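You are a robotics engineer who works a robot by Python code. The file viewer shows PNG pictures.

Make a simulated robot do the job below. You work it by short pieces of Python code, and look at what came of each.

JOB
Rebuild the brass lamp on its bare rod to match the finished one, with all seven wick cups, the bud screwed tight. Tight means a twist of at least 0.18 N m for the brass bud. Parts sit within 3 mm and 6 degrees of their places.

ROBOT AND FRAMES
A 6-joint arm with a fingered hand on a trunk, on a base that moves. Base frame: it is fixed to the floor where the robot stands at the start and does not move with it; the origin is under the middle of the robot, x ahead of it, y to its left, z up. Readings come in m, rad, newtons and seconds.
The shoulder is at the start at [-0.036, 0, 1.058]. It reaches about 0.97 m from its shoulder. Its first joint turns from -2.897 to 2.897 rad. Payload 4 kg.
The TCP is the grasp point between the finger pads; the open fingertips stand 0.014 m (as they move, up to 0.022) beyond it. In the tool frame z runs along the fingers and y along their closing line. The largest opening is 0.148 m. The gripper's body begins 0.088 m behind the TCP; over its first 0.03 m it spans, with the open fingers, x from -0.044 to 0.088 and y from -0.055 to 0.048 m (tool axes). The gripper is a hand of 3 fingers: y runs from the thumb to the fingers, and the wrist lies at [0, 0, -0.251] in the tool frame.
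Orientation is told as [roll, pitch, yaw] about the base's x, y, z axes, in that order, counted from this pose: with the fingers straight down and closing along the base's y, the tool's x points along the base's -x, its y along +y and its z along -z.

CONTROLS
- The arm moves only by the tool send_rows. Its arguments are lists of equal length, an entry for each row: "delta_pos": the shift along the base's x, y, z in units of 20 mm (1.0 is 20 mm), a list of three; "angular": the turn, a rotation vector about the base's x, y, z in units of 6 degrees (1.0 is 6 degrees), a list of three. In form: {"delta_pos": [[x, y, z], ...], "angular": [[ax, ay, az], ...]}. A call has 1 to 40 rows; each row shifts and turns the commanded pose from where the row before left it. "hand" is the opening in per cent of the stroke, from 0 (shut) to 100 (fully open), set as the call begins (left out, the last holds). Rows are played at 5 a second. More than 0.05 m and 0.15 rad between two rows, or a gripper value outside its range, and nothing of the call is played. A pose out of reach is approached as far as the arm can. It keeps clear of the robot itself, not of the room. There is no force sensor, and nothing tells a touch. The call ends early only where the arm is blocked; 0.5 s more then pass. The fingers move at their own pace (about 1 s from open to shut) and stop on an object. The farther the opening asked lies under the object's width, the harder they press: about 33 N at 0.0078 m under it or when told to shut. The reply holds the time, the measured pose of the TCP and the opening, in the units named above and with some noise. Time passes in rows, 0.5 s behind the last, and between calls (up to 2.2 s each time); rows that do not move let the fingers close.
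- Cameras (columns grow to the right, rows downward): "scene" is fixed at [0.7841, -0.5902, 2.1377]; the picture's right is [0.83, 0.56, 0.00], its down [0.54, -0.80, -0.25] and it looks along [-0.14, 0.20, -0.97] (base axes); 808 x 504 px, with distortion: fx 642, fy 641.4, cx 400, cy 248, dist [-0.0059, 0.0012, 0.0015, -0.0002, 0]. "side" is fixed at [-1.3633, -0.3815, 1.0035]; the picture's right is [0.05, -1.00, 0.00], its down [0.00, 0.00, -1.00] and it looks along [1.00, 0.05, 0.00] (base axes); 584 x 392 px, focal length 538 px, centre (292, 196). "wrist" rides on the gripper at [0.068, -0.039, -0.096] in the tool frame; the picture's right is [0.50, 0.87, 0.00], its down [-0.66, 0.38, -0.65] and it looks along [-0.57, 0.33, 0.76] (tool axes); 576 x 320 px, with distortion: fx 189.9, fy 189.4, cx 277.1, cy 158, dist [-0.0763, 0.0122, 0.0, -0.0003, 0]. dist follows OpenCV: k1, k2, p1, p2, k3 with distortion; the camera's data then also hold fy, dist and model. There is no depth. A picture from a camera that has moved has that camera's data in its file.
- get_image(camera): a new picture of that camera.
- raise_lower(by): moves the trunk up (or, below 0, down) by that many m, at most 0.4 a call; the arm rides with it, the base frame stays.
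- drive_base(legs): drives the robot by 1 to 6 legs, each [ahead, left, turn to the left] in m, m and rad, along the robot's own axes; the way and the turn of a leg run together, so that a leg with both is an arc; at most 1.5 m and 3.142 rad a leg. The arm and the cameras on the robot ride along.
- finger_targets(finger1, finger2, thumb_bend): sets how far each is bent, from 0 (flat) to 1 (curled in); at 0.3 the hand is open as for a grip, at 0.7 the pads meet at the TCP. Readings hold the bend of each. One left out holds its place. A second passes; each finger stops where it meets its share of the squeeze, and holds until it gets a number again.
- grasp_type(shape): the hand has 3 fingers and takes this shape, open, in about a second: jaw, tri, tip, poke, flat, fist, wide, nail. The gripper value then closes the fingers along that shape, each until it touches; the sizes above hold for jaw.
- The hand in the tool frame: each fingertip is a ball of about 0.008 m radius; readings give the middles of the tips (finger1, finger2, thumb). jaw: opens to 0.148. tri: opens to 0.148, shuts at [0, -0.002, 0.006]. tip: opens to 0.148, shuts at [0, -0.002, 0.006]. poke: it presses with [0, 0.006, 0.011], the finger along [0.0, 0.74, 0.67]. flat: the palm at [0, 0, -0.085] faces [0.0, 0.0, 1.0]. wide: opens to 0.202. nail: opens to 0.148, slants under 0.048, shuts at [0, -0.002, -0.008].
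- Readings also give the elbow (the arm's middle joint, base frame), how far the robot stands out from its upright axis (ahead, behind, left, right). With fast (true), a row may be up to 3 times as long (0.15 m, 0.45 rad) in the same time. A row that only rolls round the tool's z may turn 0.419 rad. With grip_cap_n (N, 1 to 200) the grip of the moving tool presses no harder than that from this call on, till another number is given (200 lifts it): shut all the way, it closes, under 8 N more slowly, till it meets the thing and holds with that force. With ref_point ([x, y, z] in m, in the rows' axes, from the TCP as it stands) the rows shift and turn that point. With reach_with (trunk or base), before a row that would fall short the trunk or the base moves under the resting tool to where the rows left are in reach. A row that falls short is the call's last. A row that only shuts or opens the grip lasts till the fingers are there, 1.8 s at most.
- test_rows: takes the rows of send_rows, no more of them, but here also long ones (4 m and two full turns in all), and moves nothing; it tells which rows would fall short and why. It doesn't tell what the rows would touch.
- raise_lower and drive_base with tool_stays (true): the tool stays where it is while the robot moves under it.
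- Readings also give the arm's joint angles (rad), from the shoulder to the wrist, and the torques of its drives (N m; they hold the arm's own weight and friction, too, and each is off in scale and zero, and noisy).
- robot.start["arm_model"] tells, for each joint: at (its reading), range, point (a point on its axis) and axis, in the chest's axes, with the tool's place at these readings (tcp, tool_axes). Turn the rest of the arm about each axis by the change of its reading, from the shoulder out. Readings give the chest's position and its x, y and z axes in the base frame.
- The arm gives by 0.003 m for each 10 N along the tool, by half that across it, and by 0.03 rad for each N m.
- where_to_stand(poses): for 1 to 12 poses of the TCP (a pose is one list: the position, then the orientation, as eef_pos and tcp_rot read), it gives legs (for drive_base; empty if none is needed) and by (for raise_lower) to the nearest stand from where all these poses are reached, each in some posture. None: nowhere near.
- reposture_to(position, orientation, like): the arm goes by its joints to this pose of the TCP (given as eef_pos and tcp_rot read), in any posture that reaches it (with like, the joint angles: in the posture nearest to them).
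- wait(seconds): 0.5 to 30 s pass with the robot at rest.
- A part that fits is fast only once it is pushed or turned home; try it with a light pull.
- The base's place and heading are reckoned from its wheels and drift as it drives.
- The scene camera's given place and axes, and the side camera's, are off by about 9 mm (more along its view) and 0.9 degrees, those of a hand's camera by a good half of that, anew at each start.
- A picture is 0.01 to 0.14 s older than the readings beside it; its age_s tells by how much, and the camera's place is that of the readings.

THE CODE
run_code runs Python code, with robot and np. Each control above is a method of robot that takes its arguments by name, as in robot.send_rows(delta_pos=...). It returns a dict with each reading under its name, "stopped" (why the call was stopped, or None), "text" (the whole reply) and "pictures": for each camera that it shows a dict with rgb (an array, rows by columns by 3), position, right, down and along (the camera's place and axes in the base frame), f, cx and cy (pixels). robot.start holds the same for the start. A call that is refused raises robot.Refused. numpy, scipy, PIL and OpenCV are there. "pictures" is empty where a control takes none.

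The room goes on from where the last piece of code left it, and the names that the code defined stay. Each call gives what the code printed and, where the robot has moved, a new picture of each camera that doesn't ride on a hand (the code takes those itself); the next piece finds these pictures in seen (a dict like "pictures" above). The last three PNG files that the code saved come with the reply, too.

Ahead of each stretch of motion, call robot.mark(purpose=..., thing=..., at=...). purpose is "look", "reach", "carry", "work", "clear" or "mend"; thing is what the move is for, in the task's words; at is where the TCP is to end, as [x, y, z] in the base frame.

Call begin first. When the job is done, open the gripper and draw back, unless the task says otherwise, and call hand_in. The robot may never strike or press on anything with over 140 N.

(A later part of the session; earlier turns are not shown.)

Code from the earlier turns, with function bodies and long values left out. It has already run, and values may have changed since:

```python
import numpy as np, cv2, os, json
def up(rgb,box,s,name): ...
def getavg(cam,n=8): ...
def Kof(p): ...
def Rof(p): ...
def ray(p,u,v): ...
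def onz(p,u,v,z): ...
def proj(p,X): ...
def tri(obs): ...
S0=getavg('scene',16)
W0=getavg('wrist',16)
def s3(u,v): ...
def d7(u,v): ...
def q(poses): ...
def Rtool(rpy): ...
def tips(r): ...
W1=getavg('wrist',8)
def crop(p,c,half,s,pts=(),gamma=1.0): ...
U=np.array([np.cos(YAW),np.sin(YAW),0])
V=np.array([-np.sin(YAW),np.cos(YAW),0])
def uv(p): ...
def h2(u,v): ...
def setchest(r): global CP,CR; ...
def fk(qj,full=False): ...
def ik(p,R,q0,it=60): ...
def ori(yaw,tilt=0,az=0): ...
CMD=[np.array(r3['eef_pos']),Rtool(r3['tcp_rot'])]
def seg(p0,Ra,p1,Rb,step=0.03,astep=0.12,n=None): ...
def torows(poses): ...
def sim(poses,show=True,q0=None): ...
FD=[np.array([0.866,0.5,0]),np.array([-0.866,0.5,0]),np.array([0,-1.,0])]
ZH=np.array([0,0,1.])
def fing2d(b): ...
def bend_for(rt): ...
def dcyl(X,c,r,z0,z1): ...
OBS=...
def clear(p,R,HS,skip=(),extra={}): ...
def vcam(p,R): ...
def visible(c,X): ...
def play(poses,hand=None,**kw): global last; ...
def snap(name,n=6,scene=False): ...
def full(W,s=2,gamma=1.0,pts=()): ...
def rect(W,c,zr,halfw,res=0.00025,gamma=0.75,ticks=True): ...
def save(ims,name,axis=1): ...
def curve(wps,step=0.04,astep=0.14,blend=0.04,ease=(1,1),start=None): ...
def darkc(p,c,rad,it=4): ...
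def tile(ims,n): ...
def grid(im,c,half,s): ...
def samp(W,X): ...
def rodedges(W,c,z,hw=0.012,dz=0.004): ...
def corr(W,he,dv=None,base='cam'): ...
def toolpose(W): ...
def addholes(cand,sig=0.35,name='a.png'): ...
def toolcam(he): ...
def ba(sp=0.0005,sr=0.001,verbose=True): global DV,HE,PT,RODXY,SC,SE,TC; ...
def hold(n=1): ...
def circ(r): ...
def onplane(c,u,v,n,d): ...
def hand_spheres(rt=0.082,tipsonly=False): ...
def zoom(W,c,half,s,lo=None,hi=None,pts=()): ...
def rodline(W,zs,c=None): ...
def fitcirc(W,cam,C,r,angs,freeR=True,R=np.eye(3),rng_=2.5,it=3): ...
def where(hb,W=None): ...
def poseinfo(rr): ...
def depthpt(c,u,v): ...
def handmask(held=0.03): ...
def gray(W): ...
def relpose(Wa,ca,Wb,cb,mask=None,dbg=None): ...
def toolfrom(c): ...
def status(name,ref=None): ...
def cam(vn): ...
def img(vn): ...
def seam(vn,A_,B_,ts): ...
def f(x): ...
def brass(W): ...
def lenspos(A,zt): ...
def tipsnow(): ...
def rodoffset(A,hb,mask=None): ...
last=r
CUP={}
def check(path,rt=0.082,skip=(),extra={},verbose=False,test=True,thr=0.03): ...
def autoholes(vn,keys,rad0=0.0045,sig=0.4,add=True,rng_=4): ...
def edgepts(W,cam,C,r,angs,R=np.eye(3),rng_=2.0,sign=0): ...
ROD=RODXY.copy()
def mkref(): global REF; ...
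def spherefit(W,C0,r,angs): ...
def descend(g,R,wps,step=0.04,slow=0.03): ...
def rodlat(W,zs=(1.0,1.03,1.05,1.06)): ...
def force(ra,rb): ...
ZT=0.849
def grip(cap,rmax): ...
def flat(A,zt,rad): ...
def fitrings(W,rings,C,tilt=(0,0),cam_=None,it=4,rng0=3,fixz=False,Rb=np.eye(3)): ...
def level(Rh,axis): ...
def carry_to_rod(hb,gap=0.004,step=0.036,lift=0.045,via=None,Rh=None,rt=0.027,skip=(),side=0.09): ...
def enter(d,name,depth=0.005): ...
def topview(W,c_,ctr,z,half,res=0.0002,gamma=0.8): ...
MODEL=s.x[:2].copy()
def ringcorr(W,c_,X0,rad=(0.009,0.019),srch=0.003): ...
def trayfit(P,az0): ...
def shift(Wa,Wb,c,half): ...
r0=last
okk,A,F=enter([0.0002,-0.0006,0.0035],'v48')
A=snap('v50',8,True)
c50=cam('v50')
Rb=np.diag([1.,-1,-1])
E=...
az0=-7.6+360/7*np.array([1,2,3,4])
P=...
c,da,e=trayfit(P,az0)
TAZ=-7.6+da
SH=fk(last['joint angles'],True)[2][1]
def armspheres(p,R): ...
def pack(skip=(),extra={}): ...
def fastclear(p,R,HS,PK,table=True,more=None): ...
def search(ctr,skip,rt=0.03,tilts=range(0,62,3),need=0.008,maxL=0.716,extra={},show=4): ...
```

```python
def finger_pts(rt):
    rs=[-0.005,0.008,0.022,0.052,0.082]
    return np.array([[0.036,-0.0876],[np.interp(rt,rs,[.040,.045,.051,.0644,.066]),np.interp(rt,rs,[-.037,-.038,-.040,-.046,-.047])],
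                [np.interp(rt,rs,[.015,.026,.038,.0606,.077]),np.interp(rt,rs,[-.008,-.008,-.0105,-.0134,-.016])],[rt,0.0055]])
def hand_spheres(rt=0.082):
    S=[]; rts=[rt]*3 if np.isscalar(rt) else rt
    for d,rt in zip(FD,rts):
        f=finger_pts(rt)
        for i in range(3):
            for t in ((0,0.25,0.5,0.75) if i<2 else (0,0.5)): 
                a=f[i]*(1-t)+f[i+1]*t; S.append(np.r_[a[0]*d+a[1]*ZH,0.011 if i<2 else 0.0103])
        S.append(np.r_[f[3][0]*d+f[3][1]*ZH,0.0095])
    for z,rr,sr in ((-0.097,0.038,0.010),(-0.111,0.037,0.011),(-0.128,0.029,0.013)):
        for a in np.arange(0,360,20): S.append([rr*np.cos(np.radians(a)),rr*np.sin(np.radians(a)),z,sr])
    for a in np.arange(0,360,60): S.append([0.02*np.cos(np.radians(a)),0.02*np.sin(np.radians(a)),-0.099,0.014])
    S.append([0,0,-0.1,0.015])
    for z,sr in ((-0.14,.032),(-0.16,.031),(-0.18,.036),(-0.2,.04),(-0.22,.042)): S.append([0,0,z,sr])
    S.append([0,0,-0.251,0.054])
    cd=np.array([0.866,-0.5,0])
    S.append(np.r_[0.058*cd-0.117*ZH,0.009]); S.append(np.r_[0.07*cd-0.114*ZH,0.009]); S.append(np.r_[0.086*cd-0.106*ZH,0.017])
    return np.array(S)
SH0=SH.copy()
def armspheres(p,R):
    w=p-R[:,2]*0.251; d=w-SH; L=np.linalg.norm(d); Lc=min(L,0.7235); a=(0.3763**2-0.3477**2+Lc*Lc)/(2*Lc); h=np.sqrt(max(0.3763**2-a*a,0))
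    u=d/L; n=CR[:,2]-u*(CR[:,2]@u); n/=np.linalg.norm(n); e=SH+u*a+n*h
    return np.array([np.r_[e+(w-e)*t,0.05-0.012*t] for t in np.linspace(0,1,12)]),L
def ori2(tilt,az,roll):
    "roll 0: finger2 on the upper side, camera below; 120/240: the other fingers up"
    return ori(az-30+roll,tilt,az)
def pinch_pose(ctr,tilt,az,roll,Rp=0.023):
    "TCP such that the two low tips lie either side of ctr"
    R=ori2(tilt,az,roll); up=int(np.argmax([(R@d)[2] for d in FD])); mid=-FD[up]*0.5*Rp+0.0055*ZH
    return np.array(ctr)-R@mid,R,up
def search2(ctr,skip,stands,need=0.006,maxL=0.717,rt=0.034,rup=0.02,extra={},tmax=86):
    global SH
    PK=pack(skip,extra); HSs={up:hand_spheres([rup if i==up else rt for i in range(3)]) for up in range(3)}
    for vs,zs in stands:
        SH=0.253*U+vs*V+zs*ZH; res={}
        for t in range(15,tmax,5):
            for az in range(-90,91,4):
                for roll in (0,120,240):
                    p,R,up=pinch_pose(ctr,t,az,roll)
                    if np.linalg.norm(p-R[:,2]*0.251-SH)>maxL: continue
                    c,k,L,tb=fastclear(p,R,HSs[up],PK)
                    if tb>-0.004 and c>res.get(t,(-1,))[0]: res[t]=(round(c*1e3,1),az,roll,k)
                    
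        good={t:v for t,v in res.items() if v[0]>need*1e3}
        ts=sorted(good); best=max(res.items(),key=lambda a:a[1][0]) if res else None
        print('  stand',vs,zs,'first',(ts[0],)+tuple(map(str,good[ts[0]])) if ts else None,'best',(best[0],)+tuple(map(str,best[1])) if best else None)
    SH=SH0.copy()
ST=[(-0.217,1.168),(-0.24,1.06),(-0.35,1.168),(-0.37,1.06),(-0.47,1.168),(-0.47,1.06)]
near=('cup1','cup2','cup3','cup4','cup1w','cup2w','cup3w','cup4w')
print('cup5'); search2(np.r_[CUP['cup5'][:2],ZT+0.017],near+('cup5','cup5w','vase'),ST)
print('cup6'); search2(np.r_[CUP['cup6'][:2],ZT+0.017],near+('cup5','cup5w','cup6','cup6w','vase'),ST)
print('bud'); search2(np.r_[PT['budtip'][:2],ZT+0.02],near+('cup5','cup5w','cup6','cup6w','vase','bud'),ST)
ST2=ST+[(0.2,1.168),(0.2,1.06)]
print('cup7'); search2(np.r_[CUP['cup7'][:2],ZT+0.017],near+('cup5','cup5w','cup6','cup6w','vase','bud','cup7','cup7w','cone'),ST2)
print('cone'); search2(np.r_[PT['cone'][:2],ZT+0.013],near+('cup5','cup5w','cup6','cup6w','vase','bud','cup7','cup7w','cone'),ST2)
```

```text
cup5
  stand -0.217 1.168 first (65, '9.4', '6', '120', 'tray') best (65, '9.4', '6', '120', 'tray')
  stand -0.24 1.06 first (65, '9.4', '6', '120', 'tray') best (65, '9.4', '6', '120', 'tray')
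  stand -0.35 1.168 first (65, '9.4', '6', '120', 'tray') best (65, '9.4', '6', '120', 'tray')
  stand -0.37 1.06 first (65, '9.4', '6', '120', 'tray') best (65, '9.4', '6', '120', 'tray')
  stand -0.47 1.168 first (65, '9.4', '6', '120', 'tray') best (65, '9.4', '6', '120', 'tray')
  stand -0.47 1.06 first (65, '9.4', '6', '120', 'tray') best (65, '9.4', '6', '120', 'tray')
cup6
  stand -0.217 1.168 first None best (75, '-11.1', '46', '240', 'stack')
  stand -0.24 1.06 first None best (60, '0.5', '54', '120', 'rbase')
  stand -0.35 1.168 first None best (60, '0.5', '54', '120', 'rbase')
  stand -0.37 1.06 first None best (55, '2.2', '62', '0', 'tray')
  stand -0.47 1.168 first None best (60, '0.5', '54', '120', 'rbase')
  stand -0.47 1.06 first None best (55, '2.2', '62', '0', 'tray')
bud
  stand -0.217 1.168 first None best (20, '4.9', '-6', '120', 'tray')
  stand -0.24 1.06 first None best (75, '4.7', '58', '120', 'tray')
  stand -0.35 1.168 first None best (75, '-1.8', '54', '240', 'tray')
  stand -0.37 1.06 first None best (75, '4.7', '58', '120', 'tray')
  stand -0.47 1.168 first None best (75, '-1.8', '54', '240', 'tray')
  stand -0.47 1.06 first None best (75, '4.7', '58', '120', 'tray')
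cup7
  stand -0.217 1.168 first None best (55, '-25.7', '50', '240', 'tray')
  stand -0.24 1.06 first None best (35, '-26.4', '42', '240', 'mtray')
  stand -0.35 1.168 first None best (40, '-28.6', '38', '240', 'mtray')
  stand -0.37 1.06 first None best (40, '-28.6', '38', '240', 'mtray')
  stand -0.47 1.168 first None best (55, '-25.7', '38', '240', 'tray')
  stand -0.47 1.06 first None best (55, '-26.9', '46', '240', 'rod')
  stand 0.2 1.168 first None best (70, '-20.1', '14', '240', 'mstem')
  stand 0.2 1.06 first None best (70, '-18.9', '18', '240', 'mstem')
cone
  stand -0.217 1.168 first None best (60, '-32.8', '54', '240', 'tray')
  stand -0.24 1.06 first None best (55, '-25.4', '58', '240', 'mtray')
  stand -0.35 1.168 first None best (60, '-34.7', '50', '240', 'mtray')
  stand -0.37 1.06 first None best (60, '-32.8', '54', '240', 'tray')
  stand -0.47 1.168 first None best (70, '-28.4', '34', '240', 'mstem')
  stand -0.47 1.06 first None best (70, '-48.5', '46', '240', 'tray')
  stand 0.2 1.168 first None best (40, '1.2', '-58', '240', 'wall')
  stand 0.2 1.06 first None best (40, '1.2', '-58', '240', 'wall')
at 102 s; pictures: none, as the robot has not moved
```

```python
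def table2(ctr,skip,vs,zs,maxL=0.717,rt=0.032,rup=0.02,extra={},tilts=range(15,86,5),us=0.253):
    global SH
    PK=pack(skip,extra); HSs={up:hand_spheres([rup if i==up else rt for i in range(3)]) for up in range(3)}
    SH=us*U+vs*V+zs*ZH; out=[]
    for t in tilts:
        best=None
        for az in range(-90,91,3):
            for roll in (0,120,240):
                p,R,up=pinch_pose(ctr,t,az,roll)
                if np.linalg.norm(p-R[:,2]*0.251-SH)>maxL: continue
                c,k,L,tb=fastclear(p,R,HSs[up],PK)
                if tb<c-0.005 and tb<0.003: c,k=tb,'table'
                if best is None or c>best[0]: best=(c,az,roll,k)
        if best: out.append('%d:%.0f(az%d r%d %s)'%(t,best[0]*1e3,best[1],best[2],best[3]))
    SH=SH0.copy(); print(' ',vs,zs,' '.join(out))
print('cup5'); table2(np.r_[CUP['cup5'][:2],ZT+0.017],near+('cup5','cup5w','vase'),-0.217,1.168)
for nm,ctr,sk in [('cup6',np.r_[CUP['cup6'][:2],ZT+0.017],('cup6','cup6w')),('bud',np.r_[PT['budtip'][:2],ZT+0.02],('cup6','cup6w','bud')),('cup7',np.r_[CUP['cup7'][:2],ZT+0.017],('cup6','cup6w','bud','cup7','cup7w')),('cone',np.r_[PT['cone'][:2],ZT+0.013],('cup6','cup6w','bud','cup7','cup7w','cone'))]:
    sk=near+('cup5','cup5w','vase')+sk
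    print(nm,'with tray'); table2(ctr,sk,-0.40,1.06); 
    if nm in('cup7','cone'): table2(ctr,sk,0.2,1.1)
    print(nm,'no tray'); table2(ctr,sk+('tray','hub'),-0.217,1.168); table2(ctr,sk+('tray','hub'),-0.24,1.06)
```

```text
cup5
  -0.217 1.168 30:9(az9 r0 wall) 35:15(az21 r0 wall) 40:19(az27 r0 wall) 45:23(az30 r0 wall) 50:26(az30 r0 wall) 55:28(az30 r120 wall) 60:29(az27 r120 wall) 65:30(az24 r120 wall) 70:2(az0 r120 tray) 75:3(az-6 r120 tray) 80:2(az-6 r120 rbase) 85:-6(az-6 r240 rbase)
cup6 with tray
  -0.4 1.06 25:-16(az36 r240 tray) 30:-17(az33 r120 tray) 35:-15(az51 r120 tray) 40:-14(az57 r240 tray) 45:-10(az60 r120 tray) 50:-4(az60 r0 tray) 55:4(az63 r120 tray) 60:4(az63 r120 rbase) 65:2(az63 r120 rbase) 70:-1(az63 r120 rbase) 75:-3(az63 r120 rbase) 80:-5(az60 r120 rbase) 85:-5(az60 r120 rbase)
cup6 no tray
  -0.217 1.168 20:-8(az-30 r0 rod) 25:5(az30 r240 rod) 30:19(az33 r0 rbase) 35:17(az30 r240 stack) 40:14(az33 r0 rbase) 45:11(az33 r0 rbase) 50:8(az33 r0 rbase) 55:4(az33 r0 rbase) 60:1(az30 r120 rbase) 65:-2(az30 r120 rbase) 70:-6(az27 r120 rbase) 75:-10(az24 r120 rbase) 80:-13(az-39 r240 rbase) 85:-16(az-51 r240 rbase)
  -0.24 1.06 20:-7(az-33 r0 rod) 25:9(az33 r240 rod) 30:19(az33 r0 rbase) 35:17(az30 r240 stack) 40:14(az33 r0 rbase) 45:11(az33 r0 rbase) 50:8(az33 r0 rbase) 55:4(az33 r0 rbase) 60:1(az30 r120 rbase) 65:-2(az54 r120 rbase) 70:-6(az54 r120 rbase) 75:-10(az54 r120 rbase) 80:-12(az51 r120 rbase) 85:-11(az51 r120 rbase)
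bud with tray
  -0.4 1.06 30:-4(az-15 r0 tray) 35:-9(az-15 r0 tray) 40:-14(az-15 r240 mtray) 45:-19(az-12 r0 tray) 50:-18(az-12 r0 tray) 55:-19(az-12 r0 tray) 60:-18(az-12 r0 tray) 65:-8(az63 r120 tray) 70:2(az63 r120 tray) 75:10(az63 r120 wall) 80:5(az63 r120 rbase) 85:-6(az60 r120 rbase)
bud no tray
  -0.217 1.168 20:10(az-3 r0 wall) 25:12(az3 r240 mtray) 30:6(az0 r240 mtray) 35:3(az0 r120 mtray) 40:2(az0 r120 mtray) 45:16(az51 r0 rod) 50:19(az51 r240 stack) 55:14(az51 r240 stack) 60:12(az51 r240 stack) 65:9(az51 r240 stack) 70:9(az-3 r120 stack) 75:2(az-3 r120 rbase2) 80:-3(az-21 r240 mbase) 85:-7(az-9 r240 rbase)
  -0.24 1.06 25:12(az3 r240 mtray) 30:6(az0 r240 mtray) 35:3(az0 r120 mtray) 40:3(az51 r240 rod) 45:20(az54 r0 rbase) 50:23(az54 r240 stack) 55:24(az57 r240 stack) 60:22(az57 r240 stack) 65:15(az57 r120 wall) 70:14(az57 r120 rbase) 75:6(az57 r120 rbase) 80:-2(az57 r120 rbase) 85:-7(az-9 r240 rbase)
cup7 with tray
  -0.4 1.06 40:-29(az33 r240 mtray) 45:-23(az42 r0 mtray) 50:-15(az45 r0 mtray) 55:-24(az33 r120 tray) 60:-31(az27 r120 tray) 65:-30(az18 r240 mtray) 70:-18(az18 r120 tray) 75:-16(az18 r120 mstem) 80:-13(az27 r120 mbase) 85:-16(az30 r120 mbase)
  0.2 1.1 35:-38(az-36 r120 mtray) 40:-29(az-51 r120 mtray) 45:-20(az-60 r0 mtray) 50:-14(az-63 r0 mtray) 55:-8(az-63 r0 mtray) 60:-16(az-48 r0 mtray) 65:-17(az-42 r0 mtray) 70:-15(az-33 r240 mtray) 75:-15(az-33 r240 mstem) 80:-16(az-33 r240 mbase2) 85:-23(az-33 r120 mbase2)
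cup7 no tray
  -0.217 1.168 30:-29(az30 r120 mtray) 35:-27(az39 r240 mtray) 40:-22(az45 r120 mtray) 45:-16(az48 r120 mtray) 50:-13(az51 r120 rod) 55:-17(az39 r120 rod) 60:-15(az36 r0 rod) 65:-12(az30 r120 mtray) 70:-6(az27 r120 mbase) 75:-10(az21 r120 mstem) 80:-13(az27 r120 mbase) 85:-16(az30 r120 mbase)
  -0.24 1.06 30:-29(az30 r120 mtray) 35:-24(az42 r120 mtray) 40:-18(az48 r120 mtray) 45:-11(az51 r120 mtray) 50:-14(az51 r120 rod) 55:-17(az39 r120 rod) 60:-15(az36 r0 rod) 65:-12(az30 r120 mtray) 70:-6(az27 r120 mbase) 75:-10(az21 r120 mstem) 80:-13(az27 r120 mbase) 85:-16(az30 r120 mbase)
cone with tray
  -0.4 1.06 45:-42(az6 r120 mtray) 50:-44(az-6 r120 mtray) 55:-41(az-9 r0 mtray) 60:-23(az-15 r0 mtray) 65:-13(az-15 r240 mtray) 70:-4(az-12 r240 mtray) 75:-9(az-18 r240 mbase) 80:-12(az-15 r240 mbase) 85:-16(az-15 r240 mbase)
  0.2 1.1 30:-9(az-39 r0 mtray) 35:2(az-51 r240 mtray) 40:4(az-51 r240 mtray) 45:-0(az-48 r240 stove) 50:-3(az-39 r240 stove) 55:-8(az-33 r240 stove) 60:-7(az-24 r240 mtray) 65:-5(az-21 r240 stove) 70:-4(az-12 r240 mtray) 75:-9(az-18 r240 mbase) 80:-12(az-15 r240 mbase) 85:-16(az-15 r240 mbase)
cone no tray
  -0.217 1.168 30:-25(az-12 r0 mtray) 35:-21(az-24 r0 mtray) 40:-13(az-33 r0 mtray) 45:-7(az-36 r0 mtray) 50:-3(az-39 r240 stove) 55:-8(az-33 r240 stove) 60:-7(az-24 r240 mtray) 65:-5(az-21 r240 stove) 70:-4(az-12 r240 mtray) 75:-9(az-18 r240 mbase) 80:-12(az-15 r240 mbase) 85:-16(az-15 r240 mbase)
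  -0.24 1.06 30:-25(az-9 r120 mtray) 35:-21(az-24 r0 mtray) 40:-16(az-30 r0 mtray) 45:-7(az-36 r0 mtray) 50:-3(az-39 r240 stove) 55:-8(az-33 r240 stove) 60:-7(az-24 r240 mtray) 65:-5(az-21 r240 stove) 70:-4(az-12 r240 mtray) 75:-9(az-18 r240 mbase) 80:-12(az-15 r240 mbase) 85:-16(az-15 r240 mbase)
at 102 s; pictures: none, as the robot has not moved
```

```python
BX=np.array([0.2289,-0.2344,0]); HD=1.405; AH=np.array([np.cos(HD),np.sin(HD),0]); LF=np.array([-np.sin(HD),np.cos(HD),0])
def probe(poses):
    dp,an=torows(poses); t=robot.test_rows(delta_pos=dp,angular=an); return t['text'].split('\n')[0]
print(last['stands out'])
for z in (0.5,0.35):
    for d_ in (0.40,0.33,0.28,0.24,0.20):
        print('right',z,d_,probe([(BX-LF*0.5+[0,0,1.0],ori(-90)),(BX-LF*0.45+[0,0,0.6],ori(-90)),(BX-LF*d_+[0,0,z],ori(-90))])[:200])
for pz in ([0.96,-0.37,0.87,0,0,0],[0.93,-0.37,0.87,0,0,0],[0.9,-0.37,0.87,0,0,0],[0.99,-0.2,0.87,0,0,0],[0.96,0.0,0.87,0,0,0],[1.0,0.2,0.95,0,0,0],[0.96,0.3,0.95,0,0,0],[0.92,-0.6,0.87,0,0,0]): q([pz])
```

```text
[0.26, 0.26, 0.365, 0.714]
right 0.5 0.4 every row is in reach
right 0.5 0.33 every row is in reach
right 0.5 0.28 every row is in reach
right 0.5 0.24 would fall short: row 3 (row 3: joint 4 at its end (1 is at the shoulder); short by 0.025 m and 0.035 rad; another posture of the arm reaches the last pose; with reach_with the robot looks for a place
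right 0.5 0.2 would fall short: row 3 (row 3: joint 4 at its end (1 is at the shoulder); short by 0.081 m and 0.035 rad; the last pose is in reach with the trunk moved by -0.05 m; with reach_with the robot looks fo
right 0.35 0.4 would fall short: row 3 (row 3: joint 2 at its end (1 is at the shoulder); short by 0.02 m and 0.0 rad; the last pose is in reach with the trunk moved by -0.05 m; with reach_with the robot looks for a
right 0.35 0.33 would fall short: row 3 (row 3: joint 2 at its end (1 is at the shoulder); short by 0.008 m and 0.0 rad; the last pose is in reach with the trunk moved by -0.05 m; with reach_with the robot looks for 
right 0.35 0.28 would fall short: row 3 (row 3: joint 2 at its end (1 is at the shoulder); short by 0.009 m and 0.0 rad; the last pose is in reach with the trunk moved by -0.05 m; with reach_with the robot looks for 
right 0.35 0.24 would fall short: row 3 (row 3: joint 2, 4 at its end (1 is at the shoulder); short by 0.016 m and 0.017 rad; the last pose is in reach with the trunk moved by -0.05 m; with reach_with the robot looks
right 0.35 0.2 would fall short: row 3 (row 3: joint 2, 4 at its end (1 is at the shoulder); short by 0.033 m and 0.035 rad; no clear posture reaches the last pose from here; it does with the base 0.071 m ahead and 
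[[0.96, -0.37, 0.87, 0, 0, 0]] -> None None
[[0.93, -0.37, 0.87, 0, 0, 0]] -> None None
[[0.9, -0.37, 0.87, 0, 0, 0]] -> [] 0.0
[[0.99, -0.2, 0.87, 0, 0, 0]] -> None None
[[0.96, 0.0, 0.87, 0, 0, 0]] -> [[0.45, 0.0, 0.0], [0.0, 0.0, 0.262]] -0.1
[[1.0, 0.2, 0.95, 0, 0, 0]] -> [[0.6, 0.0, 0.0], [0.0, 0.0, 0.524]] 0.0
[[0.96, 0.3, 0.95, 0, 0, 0]] -> [[0.6, 0.0, 0.0]] 0.0
[[0.92, -0.6, 0.87, 0, 0, 0]] -> None None
at 102 s; pictures: scene, side
```

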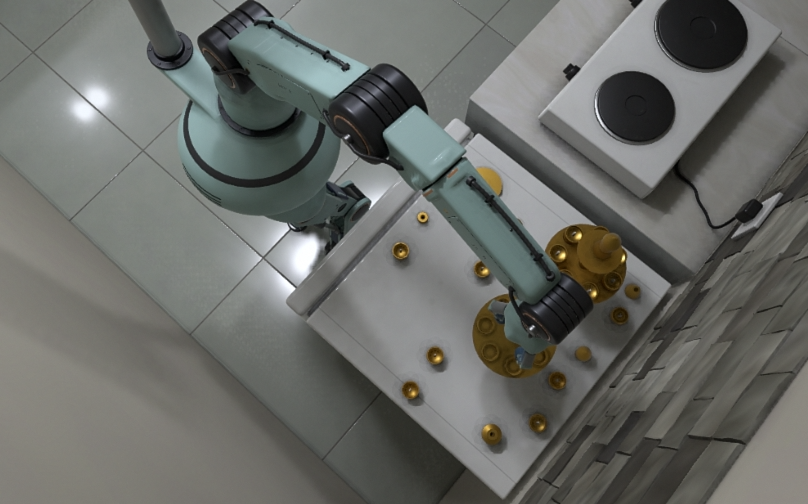

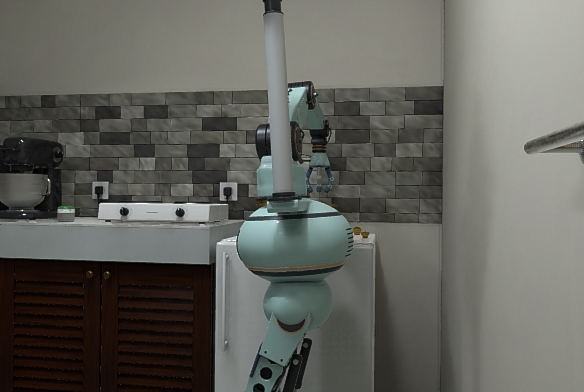

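```python
import re
def short(t): 
    m=re.search(r'\(row \d+: (.*?); short by ([\d.]+) m.*?rad; (.*?); with reach_with',t); return t if not m else m.group(1)+' | '+m.group(3)
for nm,dv in [('right',-LF),('frontright',(AH-LF)/2**.5),('ahead',AH)]:
    for z in (0.2,0.12,0.06):
        for d_ in (0.42,0.34,0.28,0.22):
            print(nm,z,d_,short(probe([(BX+dv*0.5+[0,0,1.0],ori(-90)),(BX+dv*0.45+[0,0,0.6],ori(-90)),(BX+dv*d_+[0,0,z],ori(-90))])))
```

```text
right 0.2 0.42 joint 2 at its end (1 is at the shoulder) | the last pose is in reach with the trunk moved by -0.2 m
right 0.2 0.34 joint 2 at its end (1 is at the shoulder) | the last pose is in reach with the trunk moved by -0.15 m
right 0.2 0.28 joint 2 at its end (1 is at the shoulder) | the last pose is in reach with the trunk moved by -0.15 m
right 0.2 0.22 joint 2 at its end (1 is at the shoulder) | the last pose is in reach with the trunk moved by -0.15 m
right 0.12 0.42 joint 2 at its end (1 is at the shoulder) | the last pose is in reach with the trunk moved by -0.3 m
right 0.12 0.34 joint 2 at its end (1 is at the shoulder) | the last pose is in reach with the trunk moved by -0.25 m
right 0.12 0.28 joint 2 at its end (1 is at the shoulder) | the last pose is in reach with the trunk moved by -0.25 m
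right 0.12 0.22 joint 2 at its end (1 is at the shoulder) | the last pose is in reach with the trunk moved by -0.25 m
right 0.06 0.42 joint 2 at its end (1 is at the shoulder) | the last pose is in reach with the trunk moved by -0.3 m
right 0.06 0.34 joint 2 at its end (1 is at the shoulder) | the last pose is in reach with the trunk moved by -0.3 m
right 0.06 0.28 joint 2 at its end (1 is at the shoulder) | no clear posture reaches the last pose from here; it does with the base 0.071 m ahead and 0.071 to the left and the trunk moved by -0.3
right 0.06 0.22 joint 2 at its end (1 is at the shoulder) | no clear posture reaches the last pose from here; it does with the base -0.3 m ahead and 0.0 to the left and the trunk moved by -0.3
frontright 0.2 0.42 joint 2 at its end (1 is at the shoulder) | the last pose is in reach with the trunk moved by -0.25 m
frontright 0.2 0.34 joint 2 at its end (1 is at the shoulder) | the last pose is in reach with the trunk moved by -0.2 m
frontright 0.2 0.28 joint 2 at its end (1 is at the shoulder) | the last pose is in reach with the trunk moved by -0.15 m
frontright 0.2 0.22 joint 2 at its end (1 is at the shoulder) | no clear posture reaches the last pose from here; it does with the base 0.071 m ahead and 0.071 to the left and the trunk moved by -0.15
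frontright 0.12 0.42 joint 2 at its end (1 is at the shoulder) | the last pose is in reach with the trunk moved by -0.3 m
frontright 0.12 0.34 joint 2 at its end (1 is at the shoulder) | the last pose is in reach with the trunk moved by -0.25 m
frontright 0.12 0.28 joint 2 at its end (1 is at the shoulder) | the last pose is in reach with the trunk moved by -0.2 m
frontright 0.12 0.22 joint 2 at its end (1 is at the shoulder) | no clear posture reaches the last pose from here; it does with the base 0.071 m ahead and 0.071 to the left and the trunk moved by -0.3
frontright 0.06 0.42 joint 2 at its end (1 is at the shoulder) | the last pose is in reach with the trunk moved by -0.3 m
frontright 0.06 0.34 joint 2 at its end (1 is at the shoulder) | the last pose is in reach with the trunk moved by -0.3 m
frontright 0.06 0.28 joint 2 at its end (1 is at the shoulder) | no clear posture reaches the last pose from here; it does with the base 0.0 m ahead and 0.1 to the left and the trunk moved by -0.3
frontright 0.06 0.22 joint 2 at its end (1 is at the shoulder) | no clear posture reaches the last pose from here; it does with the base -0.071 m ahead and 0.071 to the left and the trunk moved by -0.3
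ahead 0.2 0.42 joint 2 at its end (1 is at the shoulder) | the last pose is in reach with the trunk moved by -0.25 m
ahead 0.2 0.34 joint 2 at its end (1 is at the shoulder) | the last pose is in reach with the trunk moved by -0.2 m
ahead 0.2 0.28 joint 2 at its end (1 is at the shoulder) | the last pose is in reach with the trunk moved by -0.15 m
ahead 0.2 0.22 joint 2 at its end (1 is at the shoulder) | the last pose is in reach with the trunk moved by -0.15 m
ahead 0.12 0.42 joint 2 at its end (1 is at the shoulder) | the last pose is in reach with the trunk moved by -0.3 m
ahead 0.12 0.34 joint 2 at its end (1 is at the shoulder) | the last pose is in reach with the trunk moved by -0.25 m
ahead 0.12 0.28 joint 2 at its end (1 is at the shoulder) | the last pose is in reach with the trunk moved by -0.25 m
ahead 0.12 0.22 joint 2 at its end (1 is at the shoulder) | the last pose is in reach with the trunk moved by -0.2 m
ahead 0.06 0.42 joint 2 at its end (1 is at the shoulder) | the last pose is in reach with the trunk moved by -0.3 m
ahead 0.06 0.34 joint 2 at its end (1 is at the shoulder) | the last pose is in reach with the trunk moved by -0.3 m
ahead 0.06 0.28 joint 2 at its end (1 is at the shoulder) | no clear posture reaches the last pose from here; it does with the base 0.0 m ahead and 0.1 to the left and the trunk moved by -0.3
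ahead 0.06 0.22 joint 2 at its end (1 is at the shoulder) | no clear posture reaches the last pose from here; it does with the base -0.071 m ahead and 0.071 to the left and the trunk moved by -0.3
at 102 s; pictures: scene, side
```

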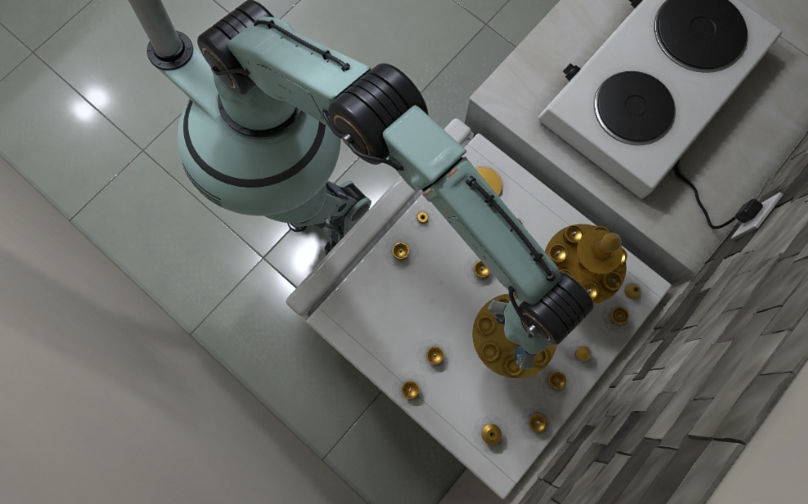

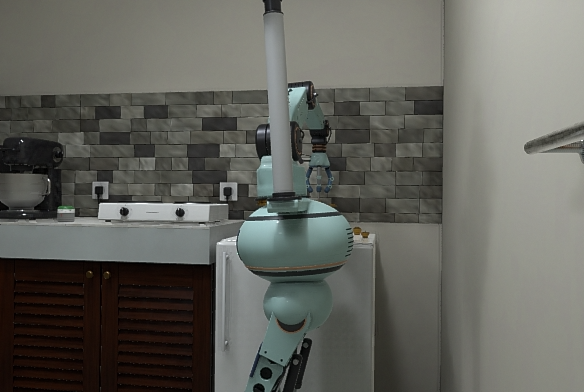

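```python
dv=-LF
for z in (0.07,0.08,0.09,0.10,0.11): print(z,short(probe([(BX+dv*0.5+[0,0,1.0],ori(-90)),(BX+dv*0.45+[0,0,0.6],ori(-90)),(BX+dv*0.26+[0,0,z],ori(-90))])))
c0=corr(W0,HE); pts=[]
Uf=np.array([np.cos(-0.134),np.sin(-0.134),0]); Vf=np.array([-np.sin(-0.134),np.cos(-0.134),0])
for vv in (-0.45,-0.2,0.05):
    for z in (0,0.05,0.1): pts.append(proj(c0,0.525*U+vv*V+z*ZH)[0])
save(zoom(W0,(262,92),(60,45),10,pts=pts),'a.png')
c1=corr(W1,HE); pts=[]
for vv in (-0.45,-0.2,0.05):
    for z in (0,0.05,0.1): pts.append(proj(c1,0.525*U+vv*V+z*ZH)[0])
save(zoom(W1,(262,86),(60,45),10,pts=pts),'b.png')
```

```text
0.07 joint 2 at its end (1 is at the shoulder) | no clear posture reaches the last pose from here; it does with the base 0.071 m ahead and 0.071 to the left and the trunk moved by -0.3
0.08 joint 2 at its end (1 is at the shoulder) | no clear posture reaches the last pose from here; it does with the base 0.071 m ahead and 0.071 to the left and the trunk moved by -0.3
0.09 joint 2 at its end (1 is at the shoulder) | no clear posture reaches the last pose from here; it does with the base 0.071 m ahead and 0.071 to the left and the trunk moved by -0.3
0.1 joint 2 at its end (1 is at the shoulder) | no clear posture reaches the last pose from here; it does with the base 0.071 m ahead and 0.071 to the left and the trunk moved by -0.3
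0.11 joint 2 at its end (1 is at the shoulder) | the last pose is in reach with the trunk moved by -0.25 m
at 102 s; pictures: scene, side, a.png, b.png
```

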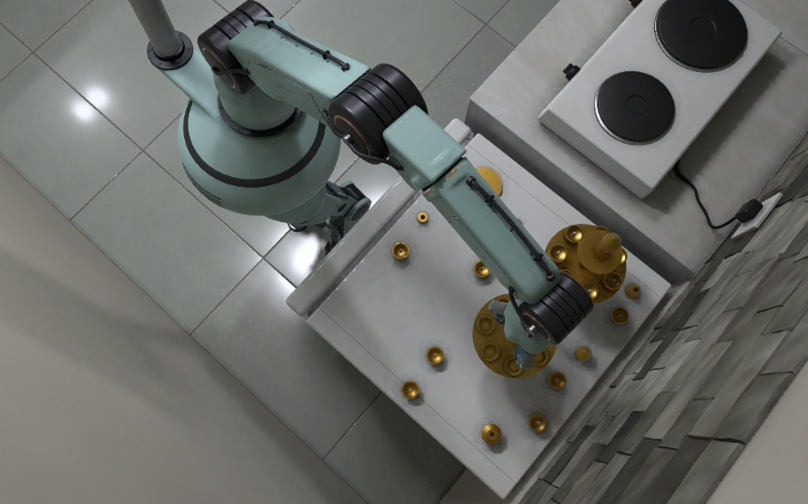

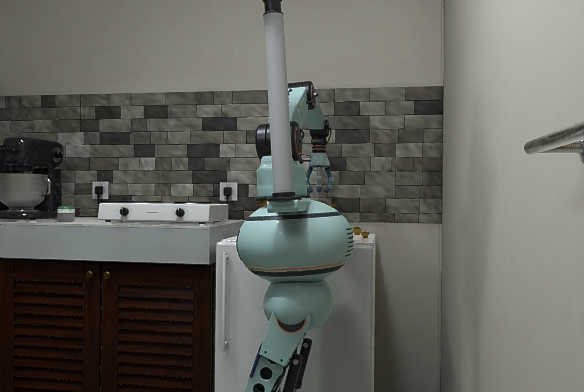

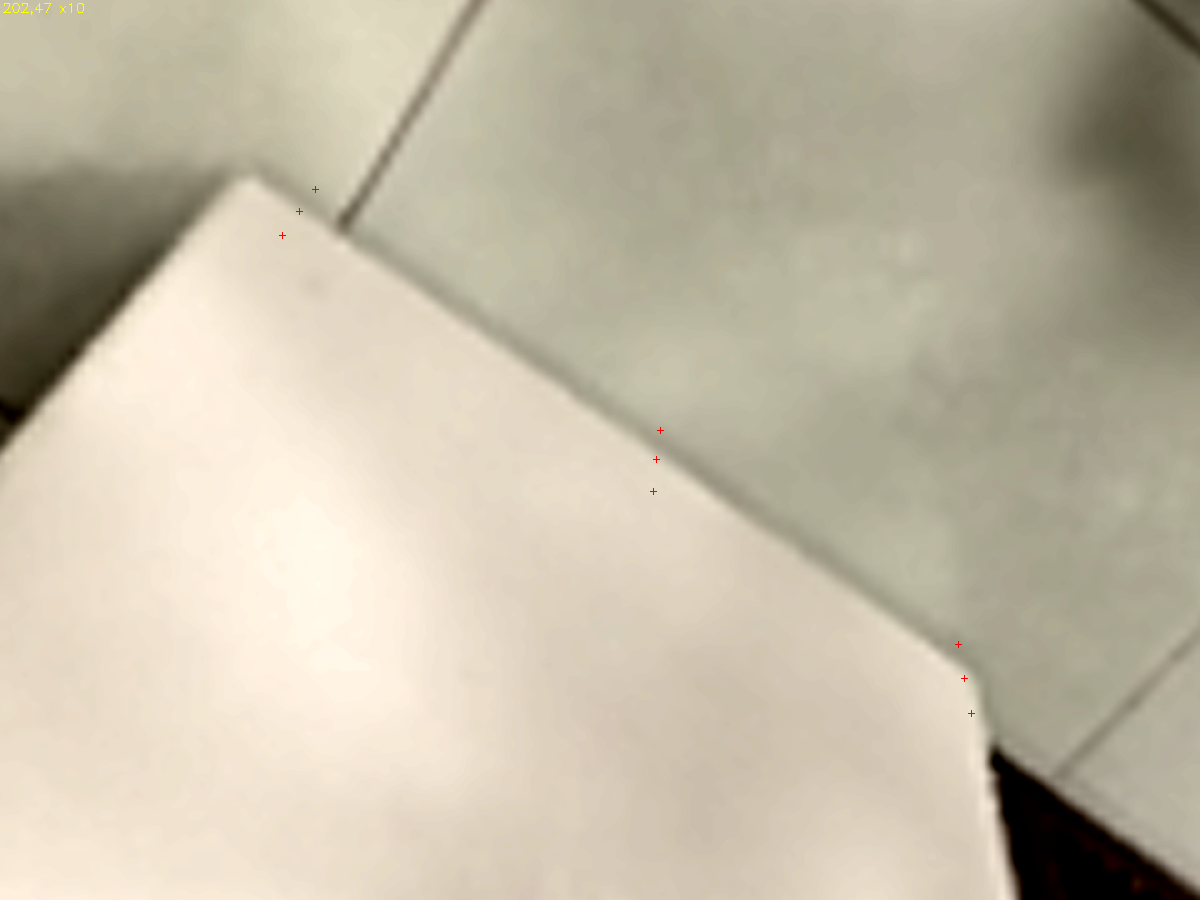

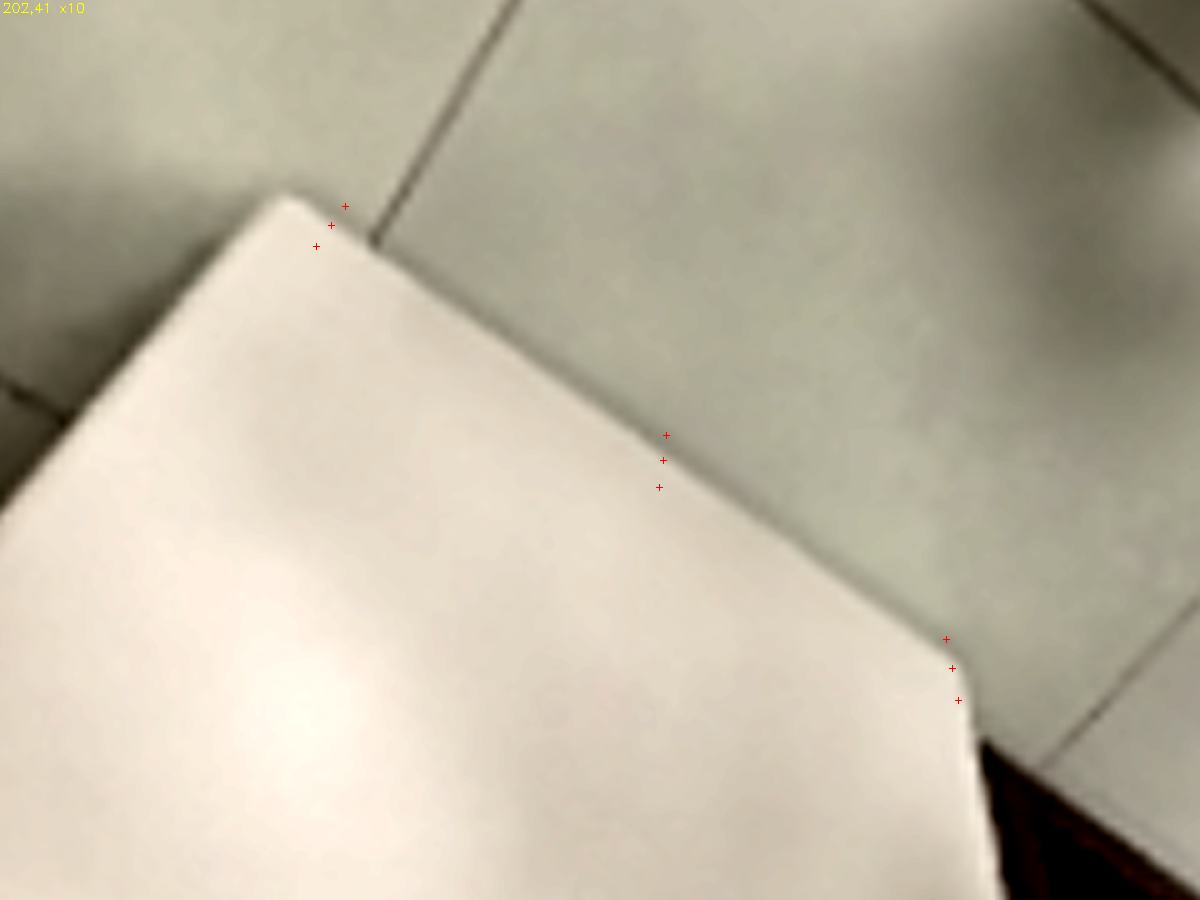

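```python
import inspect
print(CMD)
p=robot.get_image(camera='scene')
from PIL import Image
im=Image.fromarray(p['pictures']['scene']['rgb'])
im.resize((1616,1008),Image.LANCZOS).save('scene_now.png')
```

```text
[array([ 0.8747, -0.3737,  1.044 ]), array([[-0.,  1.,  0.],
       [ 1.,  0.,  0.],
       [ 0.,  0., -1.]])]
at 102 s; pictures: scene_now.png
```

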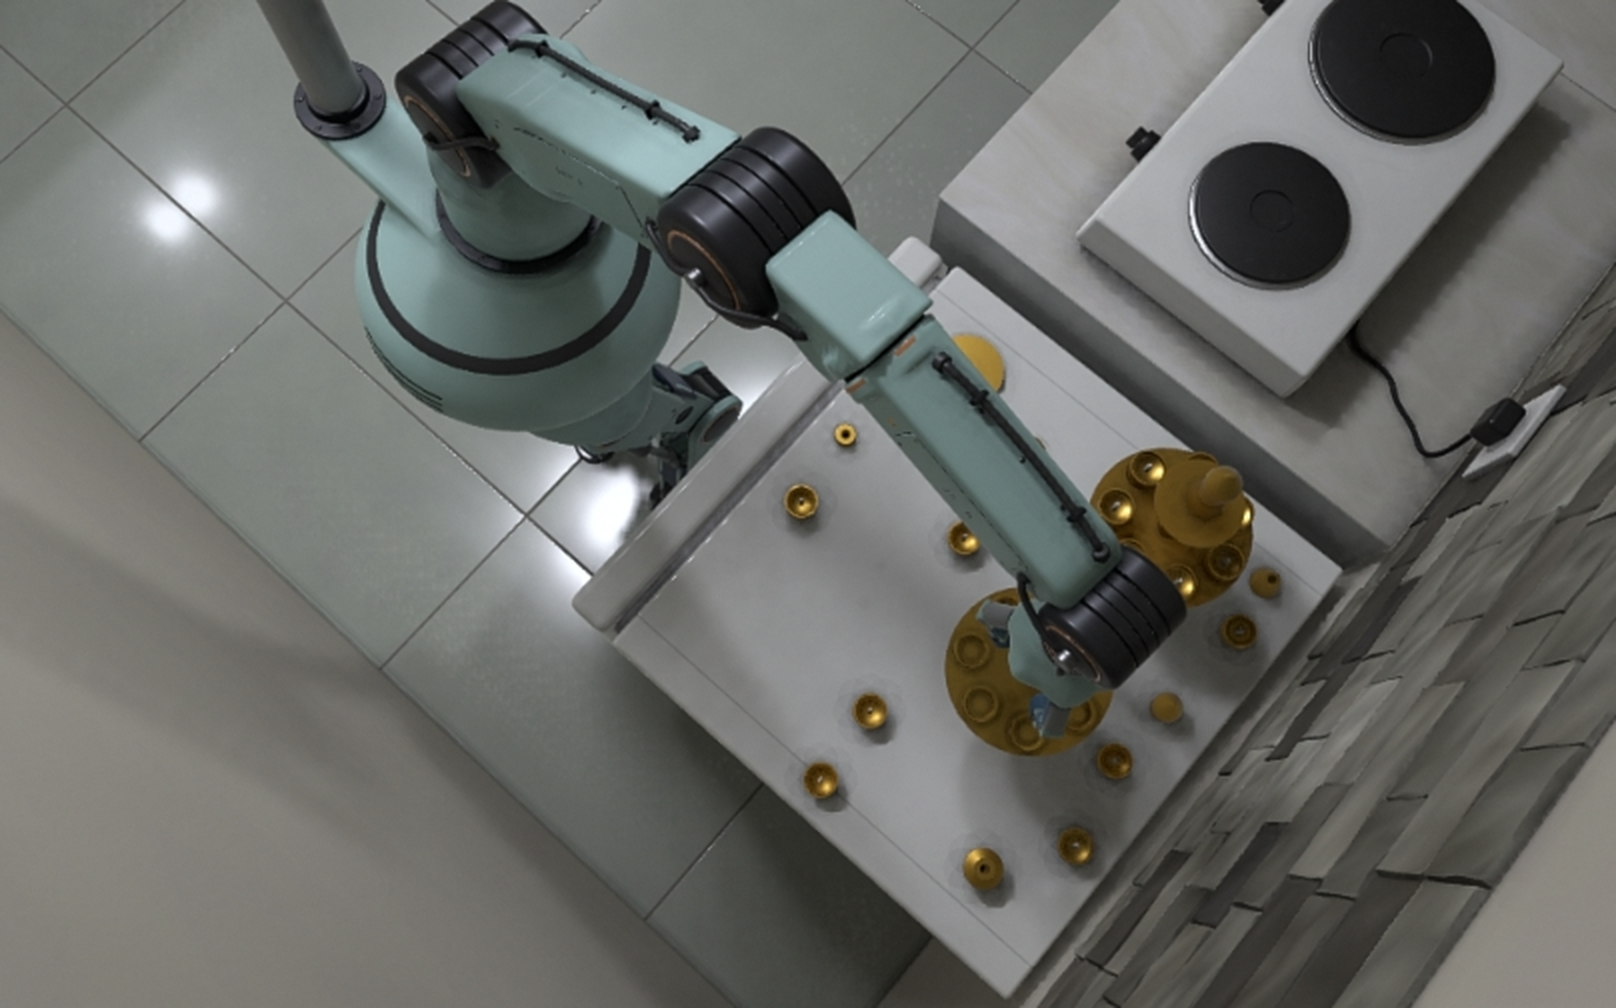

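```python
print(last['text'])
print(robot.start['text'][:1500])
for nm,p in [('cup7',[1.0396,-0.2032,0.866]),('cup6',[0.9997,-0.3838,0.866]),('cone',[1.041,-0.1399,0.866]),('cup5',[1.0091,-0.4734,0.866])]:
    for yaw in (0,-np.pi/2):
        r=robot.where_to_stand(poses=[p+[0,0,yaw]])
        print(nm,yaw,r.get('legs'),r.get('by'), r['text'][:300] if isinstance(r,dict) and 'text' in r else r)
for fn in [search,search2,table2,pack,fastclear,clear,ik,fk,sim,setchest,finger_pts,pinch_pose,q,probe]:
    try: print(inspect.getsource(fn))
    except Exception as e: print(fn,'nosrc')
print(OBS)
```

```text
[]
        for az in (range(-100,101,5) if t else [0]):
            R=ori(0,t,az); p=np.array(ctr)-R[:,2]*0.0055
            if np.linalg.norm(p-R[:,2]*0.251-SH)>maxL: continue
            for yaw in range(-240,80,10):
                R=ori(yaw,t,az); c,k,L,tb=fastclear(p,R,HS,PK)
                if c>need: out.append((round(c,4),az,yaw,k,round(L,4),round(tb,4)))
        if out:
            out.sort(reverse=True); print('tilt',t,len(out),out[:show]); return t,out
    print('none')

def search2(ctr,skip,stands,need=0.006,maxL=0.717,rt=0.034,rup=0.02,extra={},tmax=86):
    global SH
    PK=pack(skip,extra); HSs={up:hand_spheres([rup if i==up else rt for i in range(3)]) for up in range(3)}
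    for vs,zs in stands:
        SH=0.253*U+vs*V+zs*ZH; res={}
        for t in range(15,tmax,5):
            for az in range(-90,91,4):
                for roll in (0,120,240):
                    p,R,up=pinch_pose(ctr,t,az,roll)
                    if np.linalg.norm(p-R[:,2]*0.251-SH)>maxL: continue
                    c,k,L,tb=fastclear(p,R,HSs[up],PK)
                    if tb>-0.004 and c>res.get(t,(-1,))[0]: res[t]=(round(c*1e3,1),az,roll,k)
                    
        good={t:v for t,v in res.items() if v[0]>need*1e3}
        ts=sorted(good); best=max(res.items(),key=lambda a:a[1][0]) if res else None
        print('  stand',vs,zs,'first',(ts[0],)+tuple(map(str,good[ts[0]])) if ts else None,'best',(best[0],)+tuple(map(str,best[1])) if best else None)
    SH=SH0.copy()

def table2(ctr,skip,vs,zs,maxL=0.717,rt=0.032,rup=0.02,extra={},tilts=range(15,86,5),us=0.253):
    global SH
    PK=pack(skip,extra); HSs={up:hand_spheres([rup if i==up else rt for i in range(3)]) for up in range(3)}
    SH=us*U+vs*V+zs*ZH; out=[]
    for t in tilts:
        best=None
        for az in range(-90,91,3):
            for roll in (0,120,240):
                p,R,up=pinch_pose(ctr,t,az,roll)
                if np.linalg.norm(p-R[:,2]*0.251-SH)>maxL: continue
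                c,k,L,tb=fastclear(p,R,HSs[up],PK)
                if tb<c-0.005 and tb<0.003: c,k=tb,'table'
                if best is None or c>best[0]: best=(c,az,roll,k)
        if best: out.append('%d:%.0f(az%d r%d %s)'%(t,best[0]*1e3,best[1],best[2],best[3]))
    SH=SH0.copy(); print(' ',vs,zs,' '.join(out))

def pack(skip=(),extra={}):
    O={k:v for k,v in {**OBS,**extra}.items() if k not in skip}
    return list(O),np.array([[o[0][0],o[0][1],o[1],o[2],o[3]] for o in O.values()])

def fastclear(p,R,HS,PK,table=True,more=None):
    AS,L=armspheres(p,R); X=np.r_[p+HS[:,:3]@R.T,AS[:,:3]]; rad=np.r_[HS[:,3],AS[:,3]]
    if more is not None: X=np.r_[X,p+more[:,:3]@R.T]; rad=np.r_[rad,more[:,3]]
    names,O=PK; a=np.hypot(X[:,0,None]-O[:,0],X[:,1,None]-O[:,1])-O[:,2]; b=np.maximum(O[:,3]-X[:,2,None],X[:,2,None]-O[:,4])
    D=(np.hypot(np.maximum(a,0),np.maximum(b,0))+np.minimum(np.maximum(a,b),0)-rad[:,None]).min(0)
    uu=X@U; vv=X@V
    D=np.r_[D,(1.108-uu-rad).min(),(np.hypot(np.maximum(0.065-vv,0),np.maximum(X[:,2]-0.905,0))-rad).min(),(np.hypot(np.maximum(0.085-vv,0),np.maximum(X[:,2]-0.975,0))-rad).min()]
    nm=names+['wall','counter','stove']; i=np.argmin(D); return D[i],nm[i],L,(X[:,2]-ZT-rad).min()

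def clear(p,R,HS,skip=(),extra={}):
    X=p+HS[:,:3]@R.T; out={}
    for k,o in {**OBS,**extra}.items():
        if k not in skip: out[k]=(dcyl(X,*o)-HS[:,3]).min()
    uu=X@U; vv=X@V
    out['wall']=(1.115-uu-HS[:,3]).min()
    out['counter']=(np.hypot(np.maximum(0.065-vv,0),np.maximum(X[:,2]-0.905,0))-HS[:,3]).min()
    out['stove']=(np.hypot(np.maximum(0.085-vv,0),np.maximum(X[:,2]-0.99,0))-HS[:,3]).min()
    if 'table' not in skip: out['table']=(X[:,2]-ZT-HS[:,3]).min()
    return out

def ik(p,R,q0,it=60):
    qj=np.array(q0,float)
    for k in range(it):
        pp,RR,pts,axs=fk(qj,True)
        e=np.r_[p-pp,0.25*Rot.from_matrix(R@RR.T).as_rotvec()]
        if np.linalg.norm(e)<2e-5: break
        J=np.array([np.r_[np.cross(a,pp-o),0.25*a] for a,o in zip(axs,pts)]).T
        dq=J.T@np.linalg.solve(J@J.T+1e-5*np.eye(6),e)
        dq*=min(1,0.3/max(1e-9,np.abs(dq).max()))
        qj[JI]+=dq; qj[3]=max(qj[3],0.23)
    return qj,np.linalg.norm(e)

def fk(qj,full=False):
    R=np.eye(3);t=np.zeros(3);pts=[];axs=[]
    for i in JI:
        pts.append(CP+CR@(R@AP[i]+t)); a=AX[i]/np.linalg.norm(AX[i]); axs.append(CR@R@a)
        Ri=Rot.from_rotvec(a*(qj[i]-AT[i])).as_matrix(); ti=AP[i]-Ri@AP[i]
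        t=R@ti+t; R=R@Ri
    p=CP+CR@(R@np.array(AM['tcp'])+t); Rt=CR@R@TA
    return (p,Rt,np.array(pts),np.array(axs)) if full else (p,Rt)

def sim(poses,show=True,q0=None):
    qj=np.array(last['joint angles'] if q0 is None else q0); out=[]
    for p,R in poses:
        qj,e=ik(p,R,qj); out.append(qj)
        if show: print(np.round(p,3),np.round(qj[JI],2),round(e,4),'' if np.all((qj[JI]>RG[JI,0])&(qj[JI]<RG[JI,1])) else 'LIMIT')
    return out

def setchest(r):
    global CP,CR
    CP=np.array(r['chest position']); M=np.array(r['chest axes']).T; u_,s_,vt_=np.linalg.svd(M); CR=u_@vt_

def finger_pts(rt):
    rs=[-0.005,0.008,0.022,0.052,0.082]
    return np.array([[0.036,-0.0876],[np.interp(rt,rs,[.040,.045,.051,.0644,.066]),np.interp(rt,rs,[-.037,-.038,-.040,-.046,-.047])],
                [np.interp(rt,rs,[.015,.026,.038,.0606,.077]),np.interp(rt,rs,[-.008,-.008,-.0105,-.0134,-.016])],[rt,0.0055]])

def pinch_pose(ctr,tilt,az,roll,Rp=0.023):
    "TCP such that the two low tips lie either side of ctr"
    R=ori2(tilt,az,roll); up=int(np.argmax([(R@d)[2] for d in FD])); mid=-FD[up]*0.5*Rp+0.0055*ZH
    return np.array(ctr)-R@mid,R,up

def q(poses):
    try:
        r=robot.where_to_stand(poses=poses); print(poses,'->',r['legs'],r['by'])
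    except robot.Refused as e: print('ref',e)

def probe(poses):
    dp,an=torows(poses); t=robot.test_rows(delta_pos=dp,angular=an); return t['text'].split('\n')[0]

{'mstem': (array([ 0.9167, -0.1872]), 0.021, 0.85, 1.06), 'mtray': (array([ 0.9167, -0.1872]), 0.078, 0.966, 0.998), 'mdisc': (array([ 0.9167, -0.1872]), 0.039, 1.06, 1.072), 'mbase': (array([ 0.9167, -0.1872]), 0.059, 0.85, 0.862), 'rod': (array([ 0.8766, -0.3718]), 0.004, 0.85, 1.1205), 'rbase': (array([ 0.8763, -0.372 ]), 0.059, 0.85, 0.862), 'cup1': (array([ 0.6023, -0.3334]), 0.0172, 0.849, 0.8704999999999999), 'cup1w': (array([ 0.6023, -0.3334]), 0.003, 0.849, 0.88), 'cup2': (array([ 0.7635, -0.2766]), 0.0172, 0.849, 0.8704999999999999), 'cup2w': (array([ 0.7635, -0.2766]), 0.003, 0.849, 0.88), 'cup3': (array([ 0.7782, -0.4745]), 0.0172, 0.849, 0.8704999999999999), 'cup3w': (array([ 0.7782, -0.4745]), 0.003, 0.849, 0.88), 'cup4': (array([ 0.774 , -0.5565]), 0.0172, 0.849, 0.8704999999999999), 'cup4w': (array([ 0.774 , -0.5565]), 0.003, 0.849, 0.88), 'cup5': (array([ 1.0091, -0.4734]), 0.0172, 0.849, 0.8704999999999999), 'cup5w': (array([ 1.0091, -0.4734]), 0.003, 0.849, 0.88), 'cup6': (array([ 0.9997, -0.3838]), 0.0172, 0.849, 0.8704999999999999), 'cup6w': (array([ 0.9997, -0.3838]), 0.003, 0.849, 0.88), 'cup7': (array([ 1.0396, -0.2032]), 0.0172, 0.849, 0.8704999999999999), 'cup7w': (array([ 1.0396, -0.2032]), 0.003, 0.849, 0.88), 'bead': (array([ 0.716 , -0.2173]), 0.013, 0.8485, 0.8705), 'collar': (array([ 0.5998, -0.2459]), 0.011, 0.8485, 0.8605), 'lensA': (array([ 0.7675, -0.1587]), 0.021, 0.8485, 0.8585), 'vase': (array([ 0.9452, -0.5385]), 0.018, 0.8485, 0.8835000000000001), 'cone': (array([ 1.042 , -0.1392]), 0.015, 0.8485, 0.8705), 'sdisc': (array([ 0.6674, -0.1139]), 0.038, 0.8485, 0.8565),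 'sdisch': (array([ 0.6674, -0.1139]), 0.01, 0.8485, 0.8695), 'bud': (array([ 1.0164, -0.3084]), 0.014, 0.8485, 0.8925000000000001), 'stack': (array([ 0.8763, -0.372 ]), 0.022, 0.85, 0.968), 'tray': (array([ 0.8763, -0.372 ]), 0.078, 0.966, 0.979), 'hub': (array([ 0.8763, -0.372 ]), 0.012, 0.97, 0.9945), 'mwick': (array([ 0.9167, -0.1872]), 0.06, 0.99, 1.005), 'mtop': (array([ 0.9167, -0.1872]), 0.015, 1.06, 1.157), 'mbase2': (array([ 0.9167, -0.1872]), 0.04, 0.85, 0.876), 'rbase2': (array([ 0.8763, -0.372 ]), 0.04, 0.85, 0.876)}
at 102 s; pictures: scene, side
```

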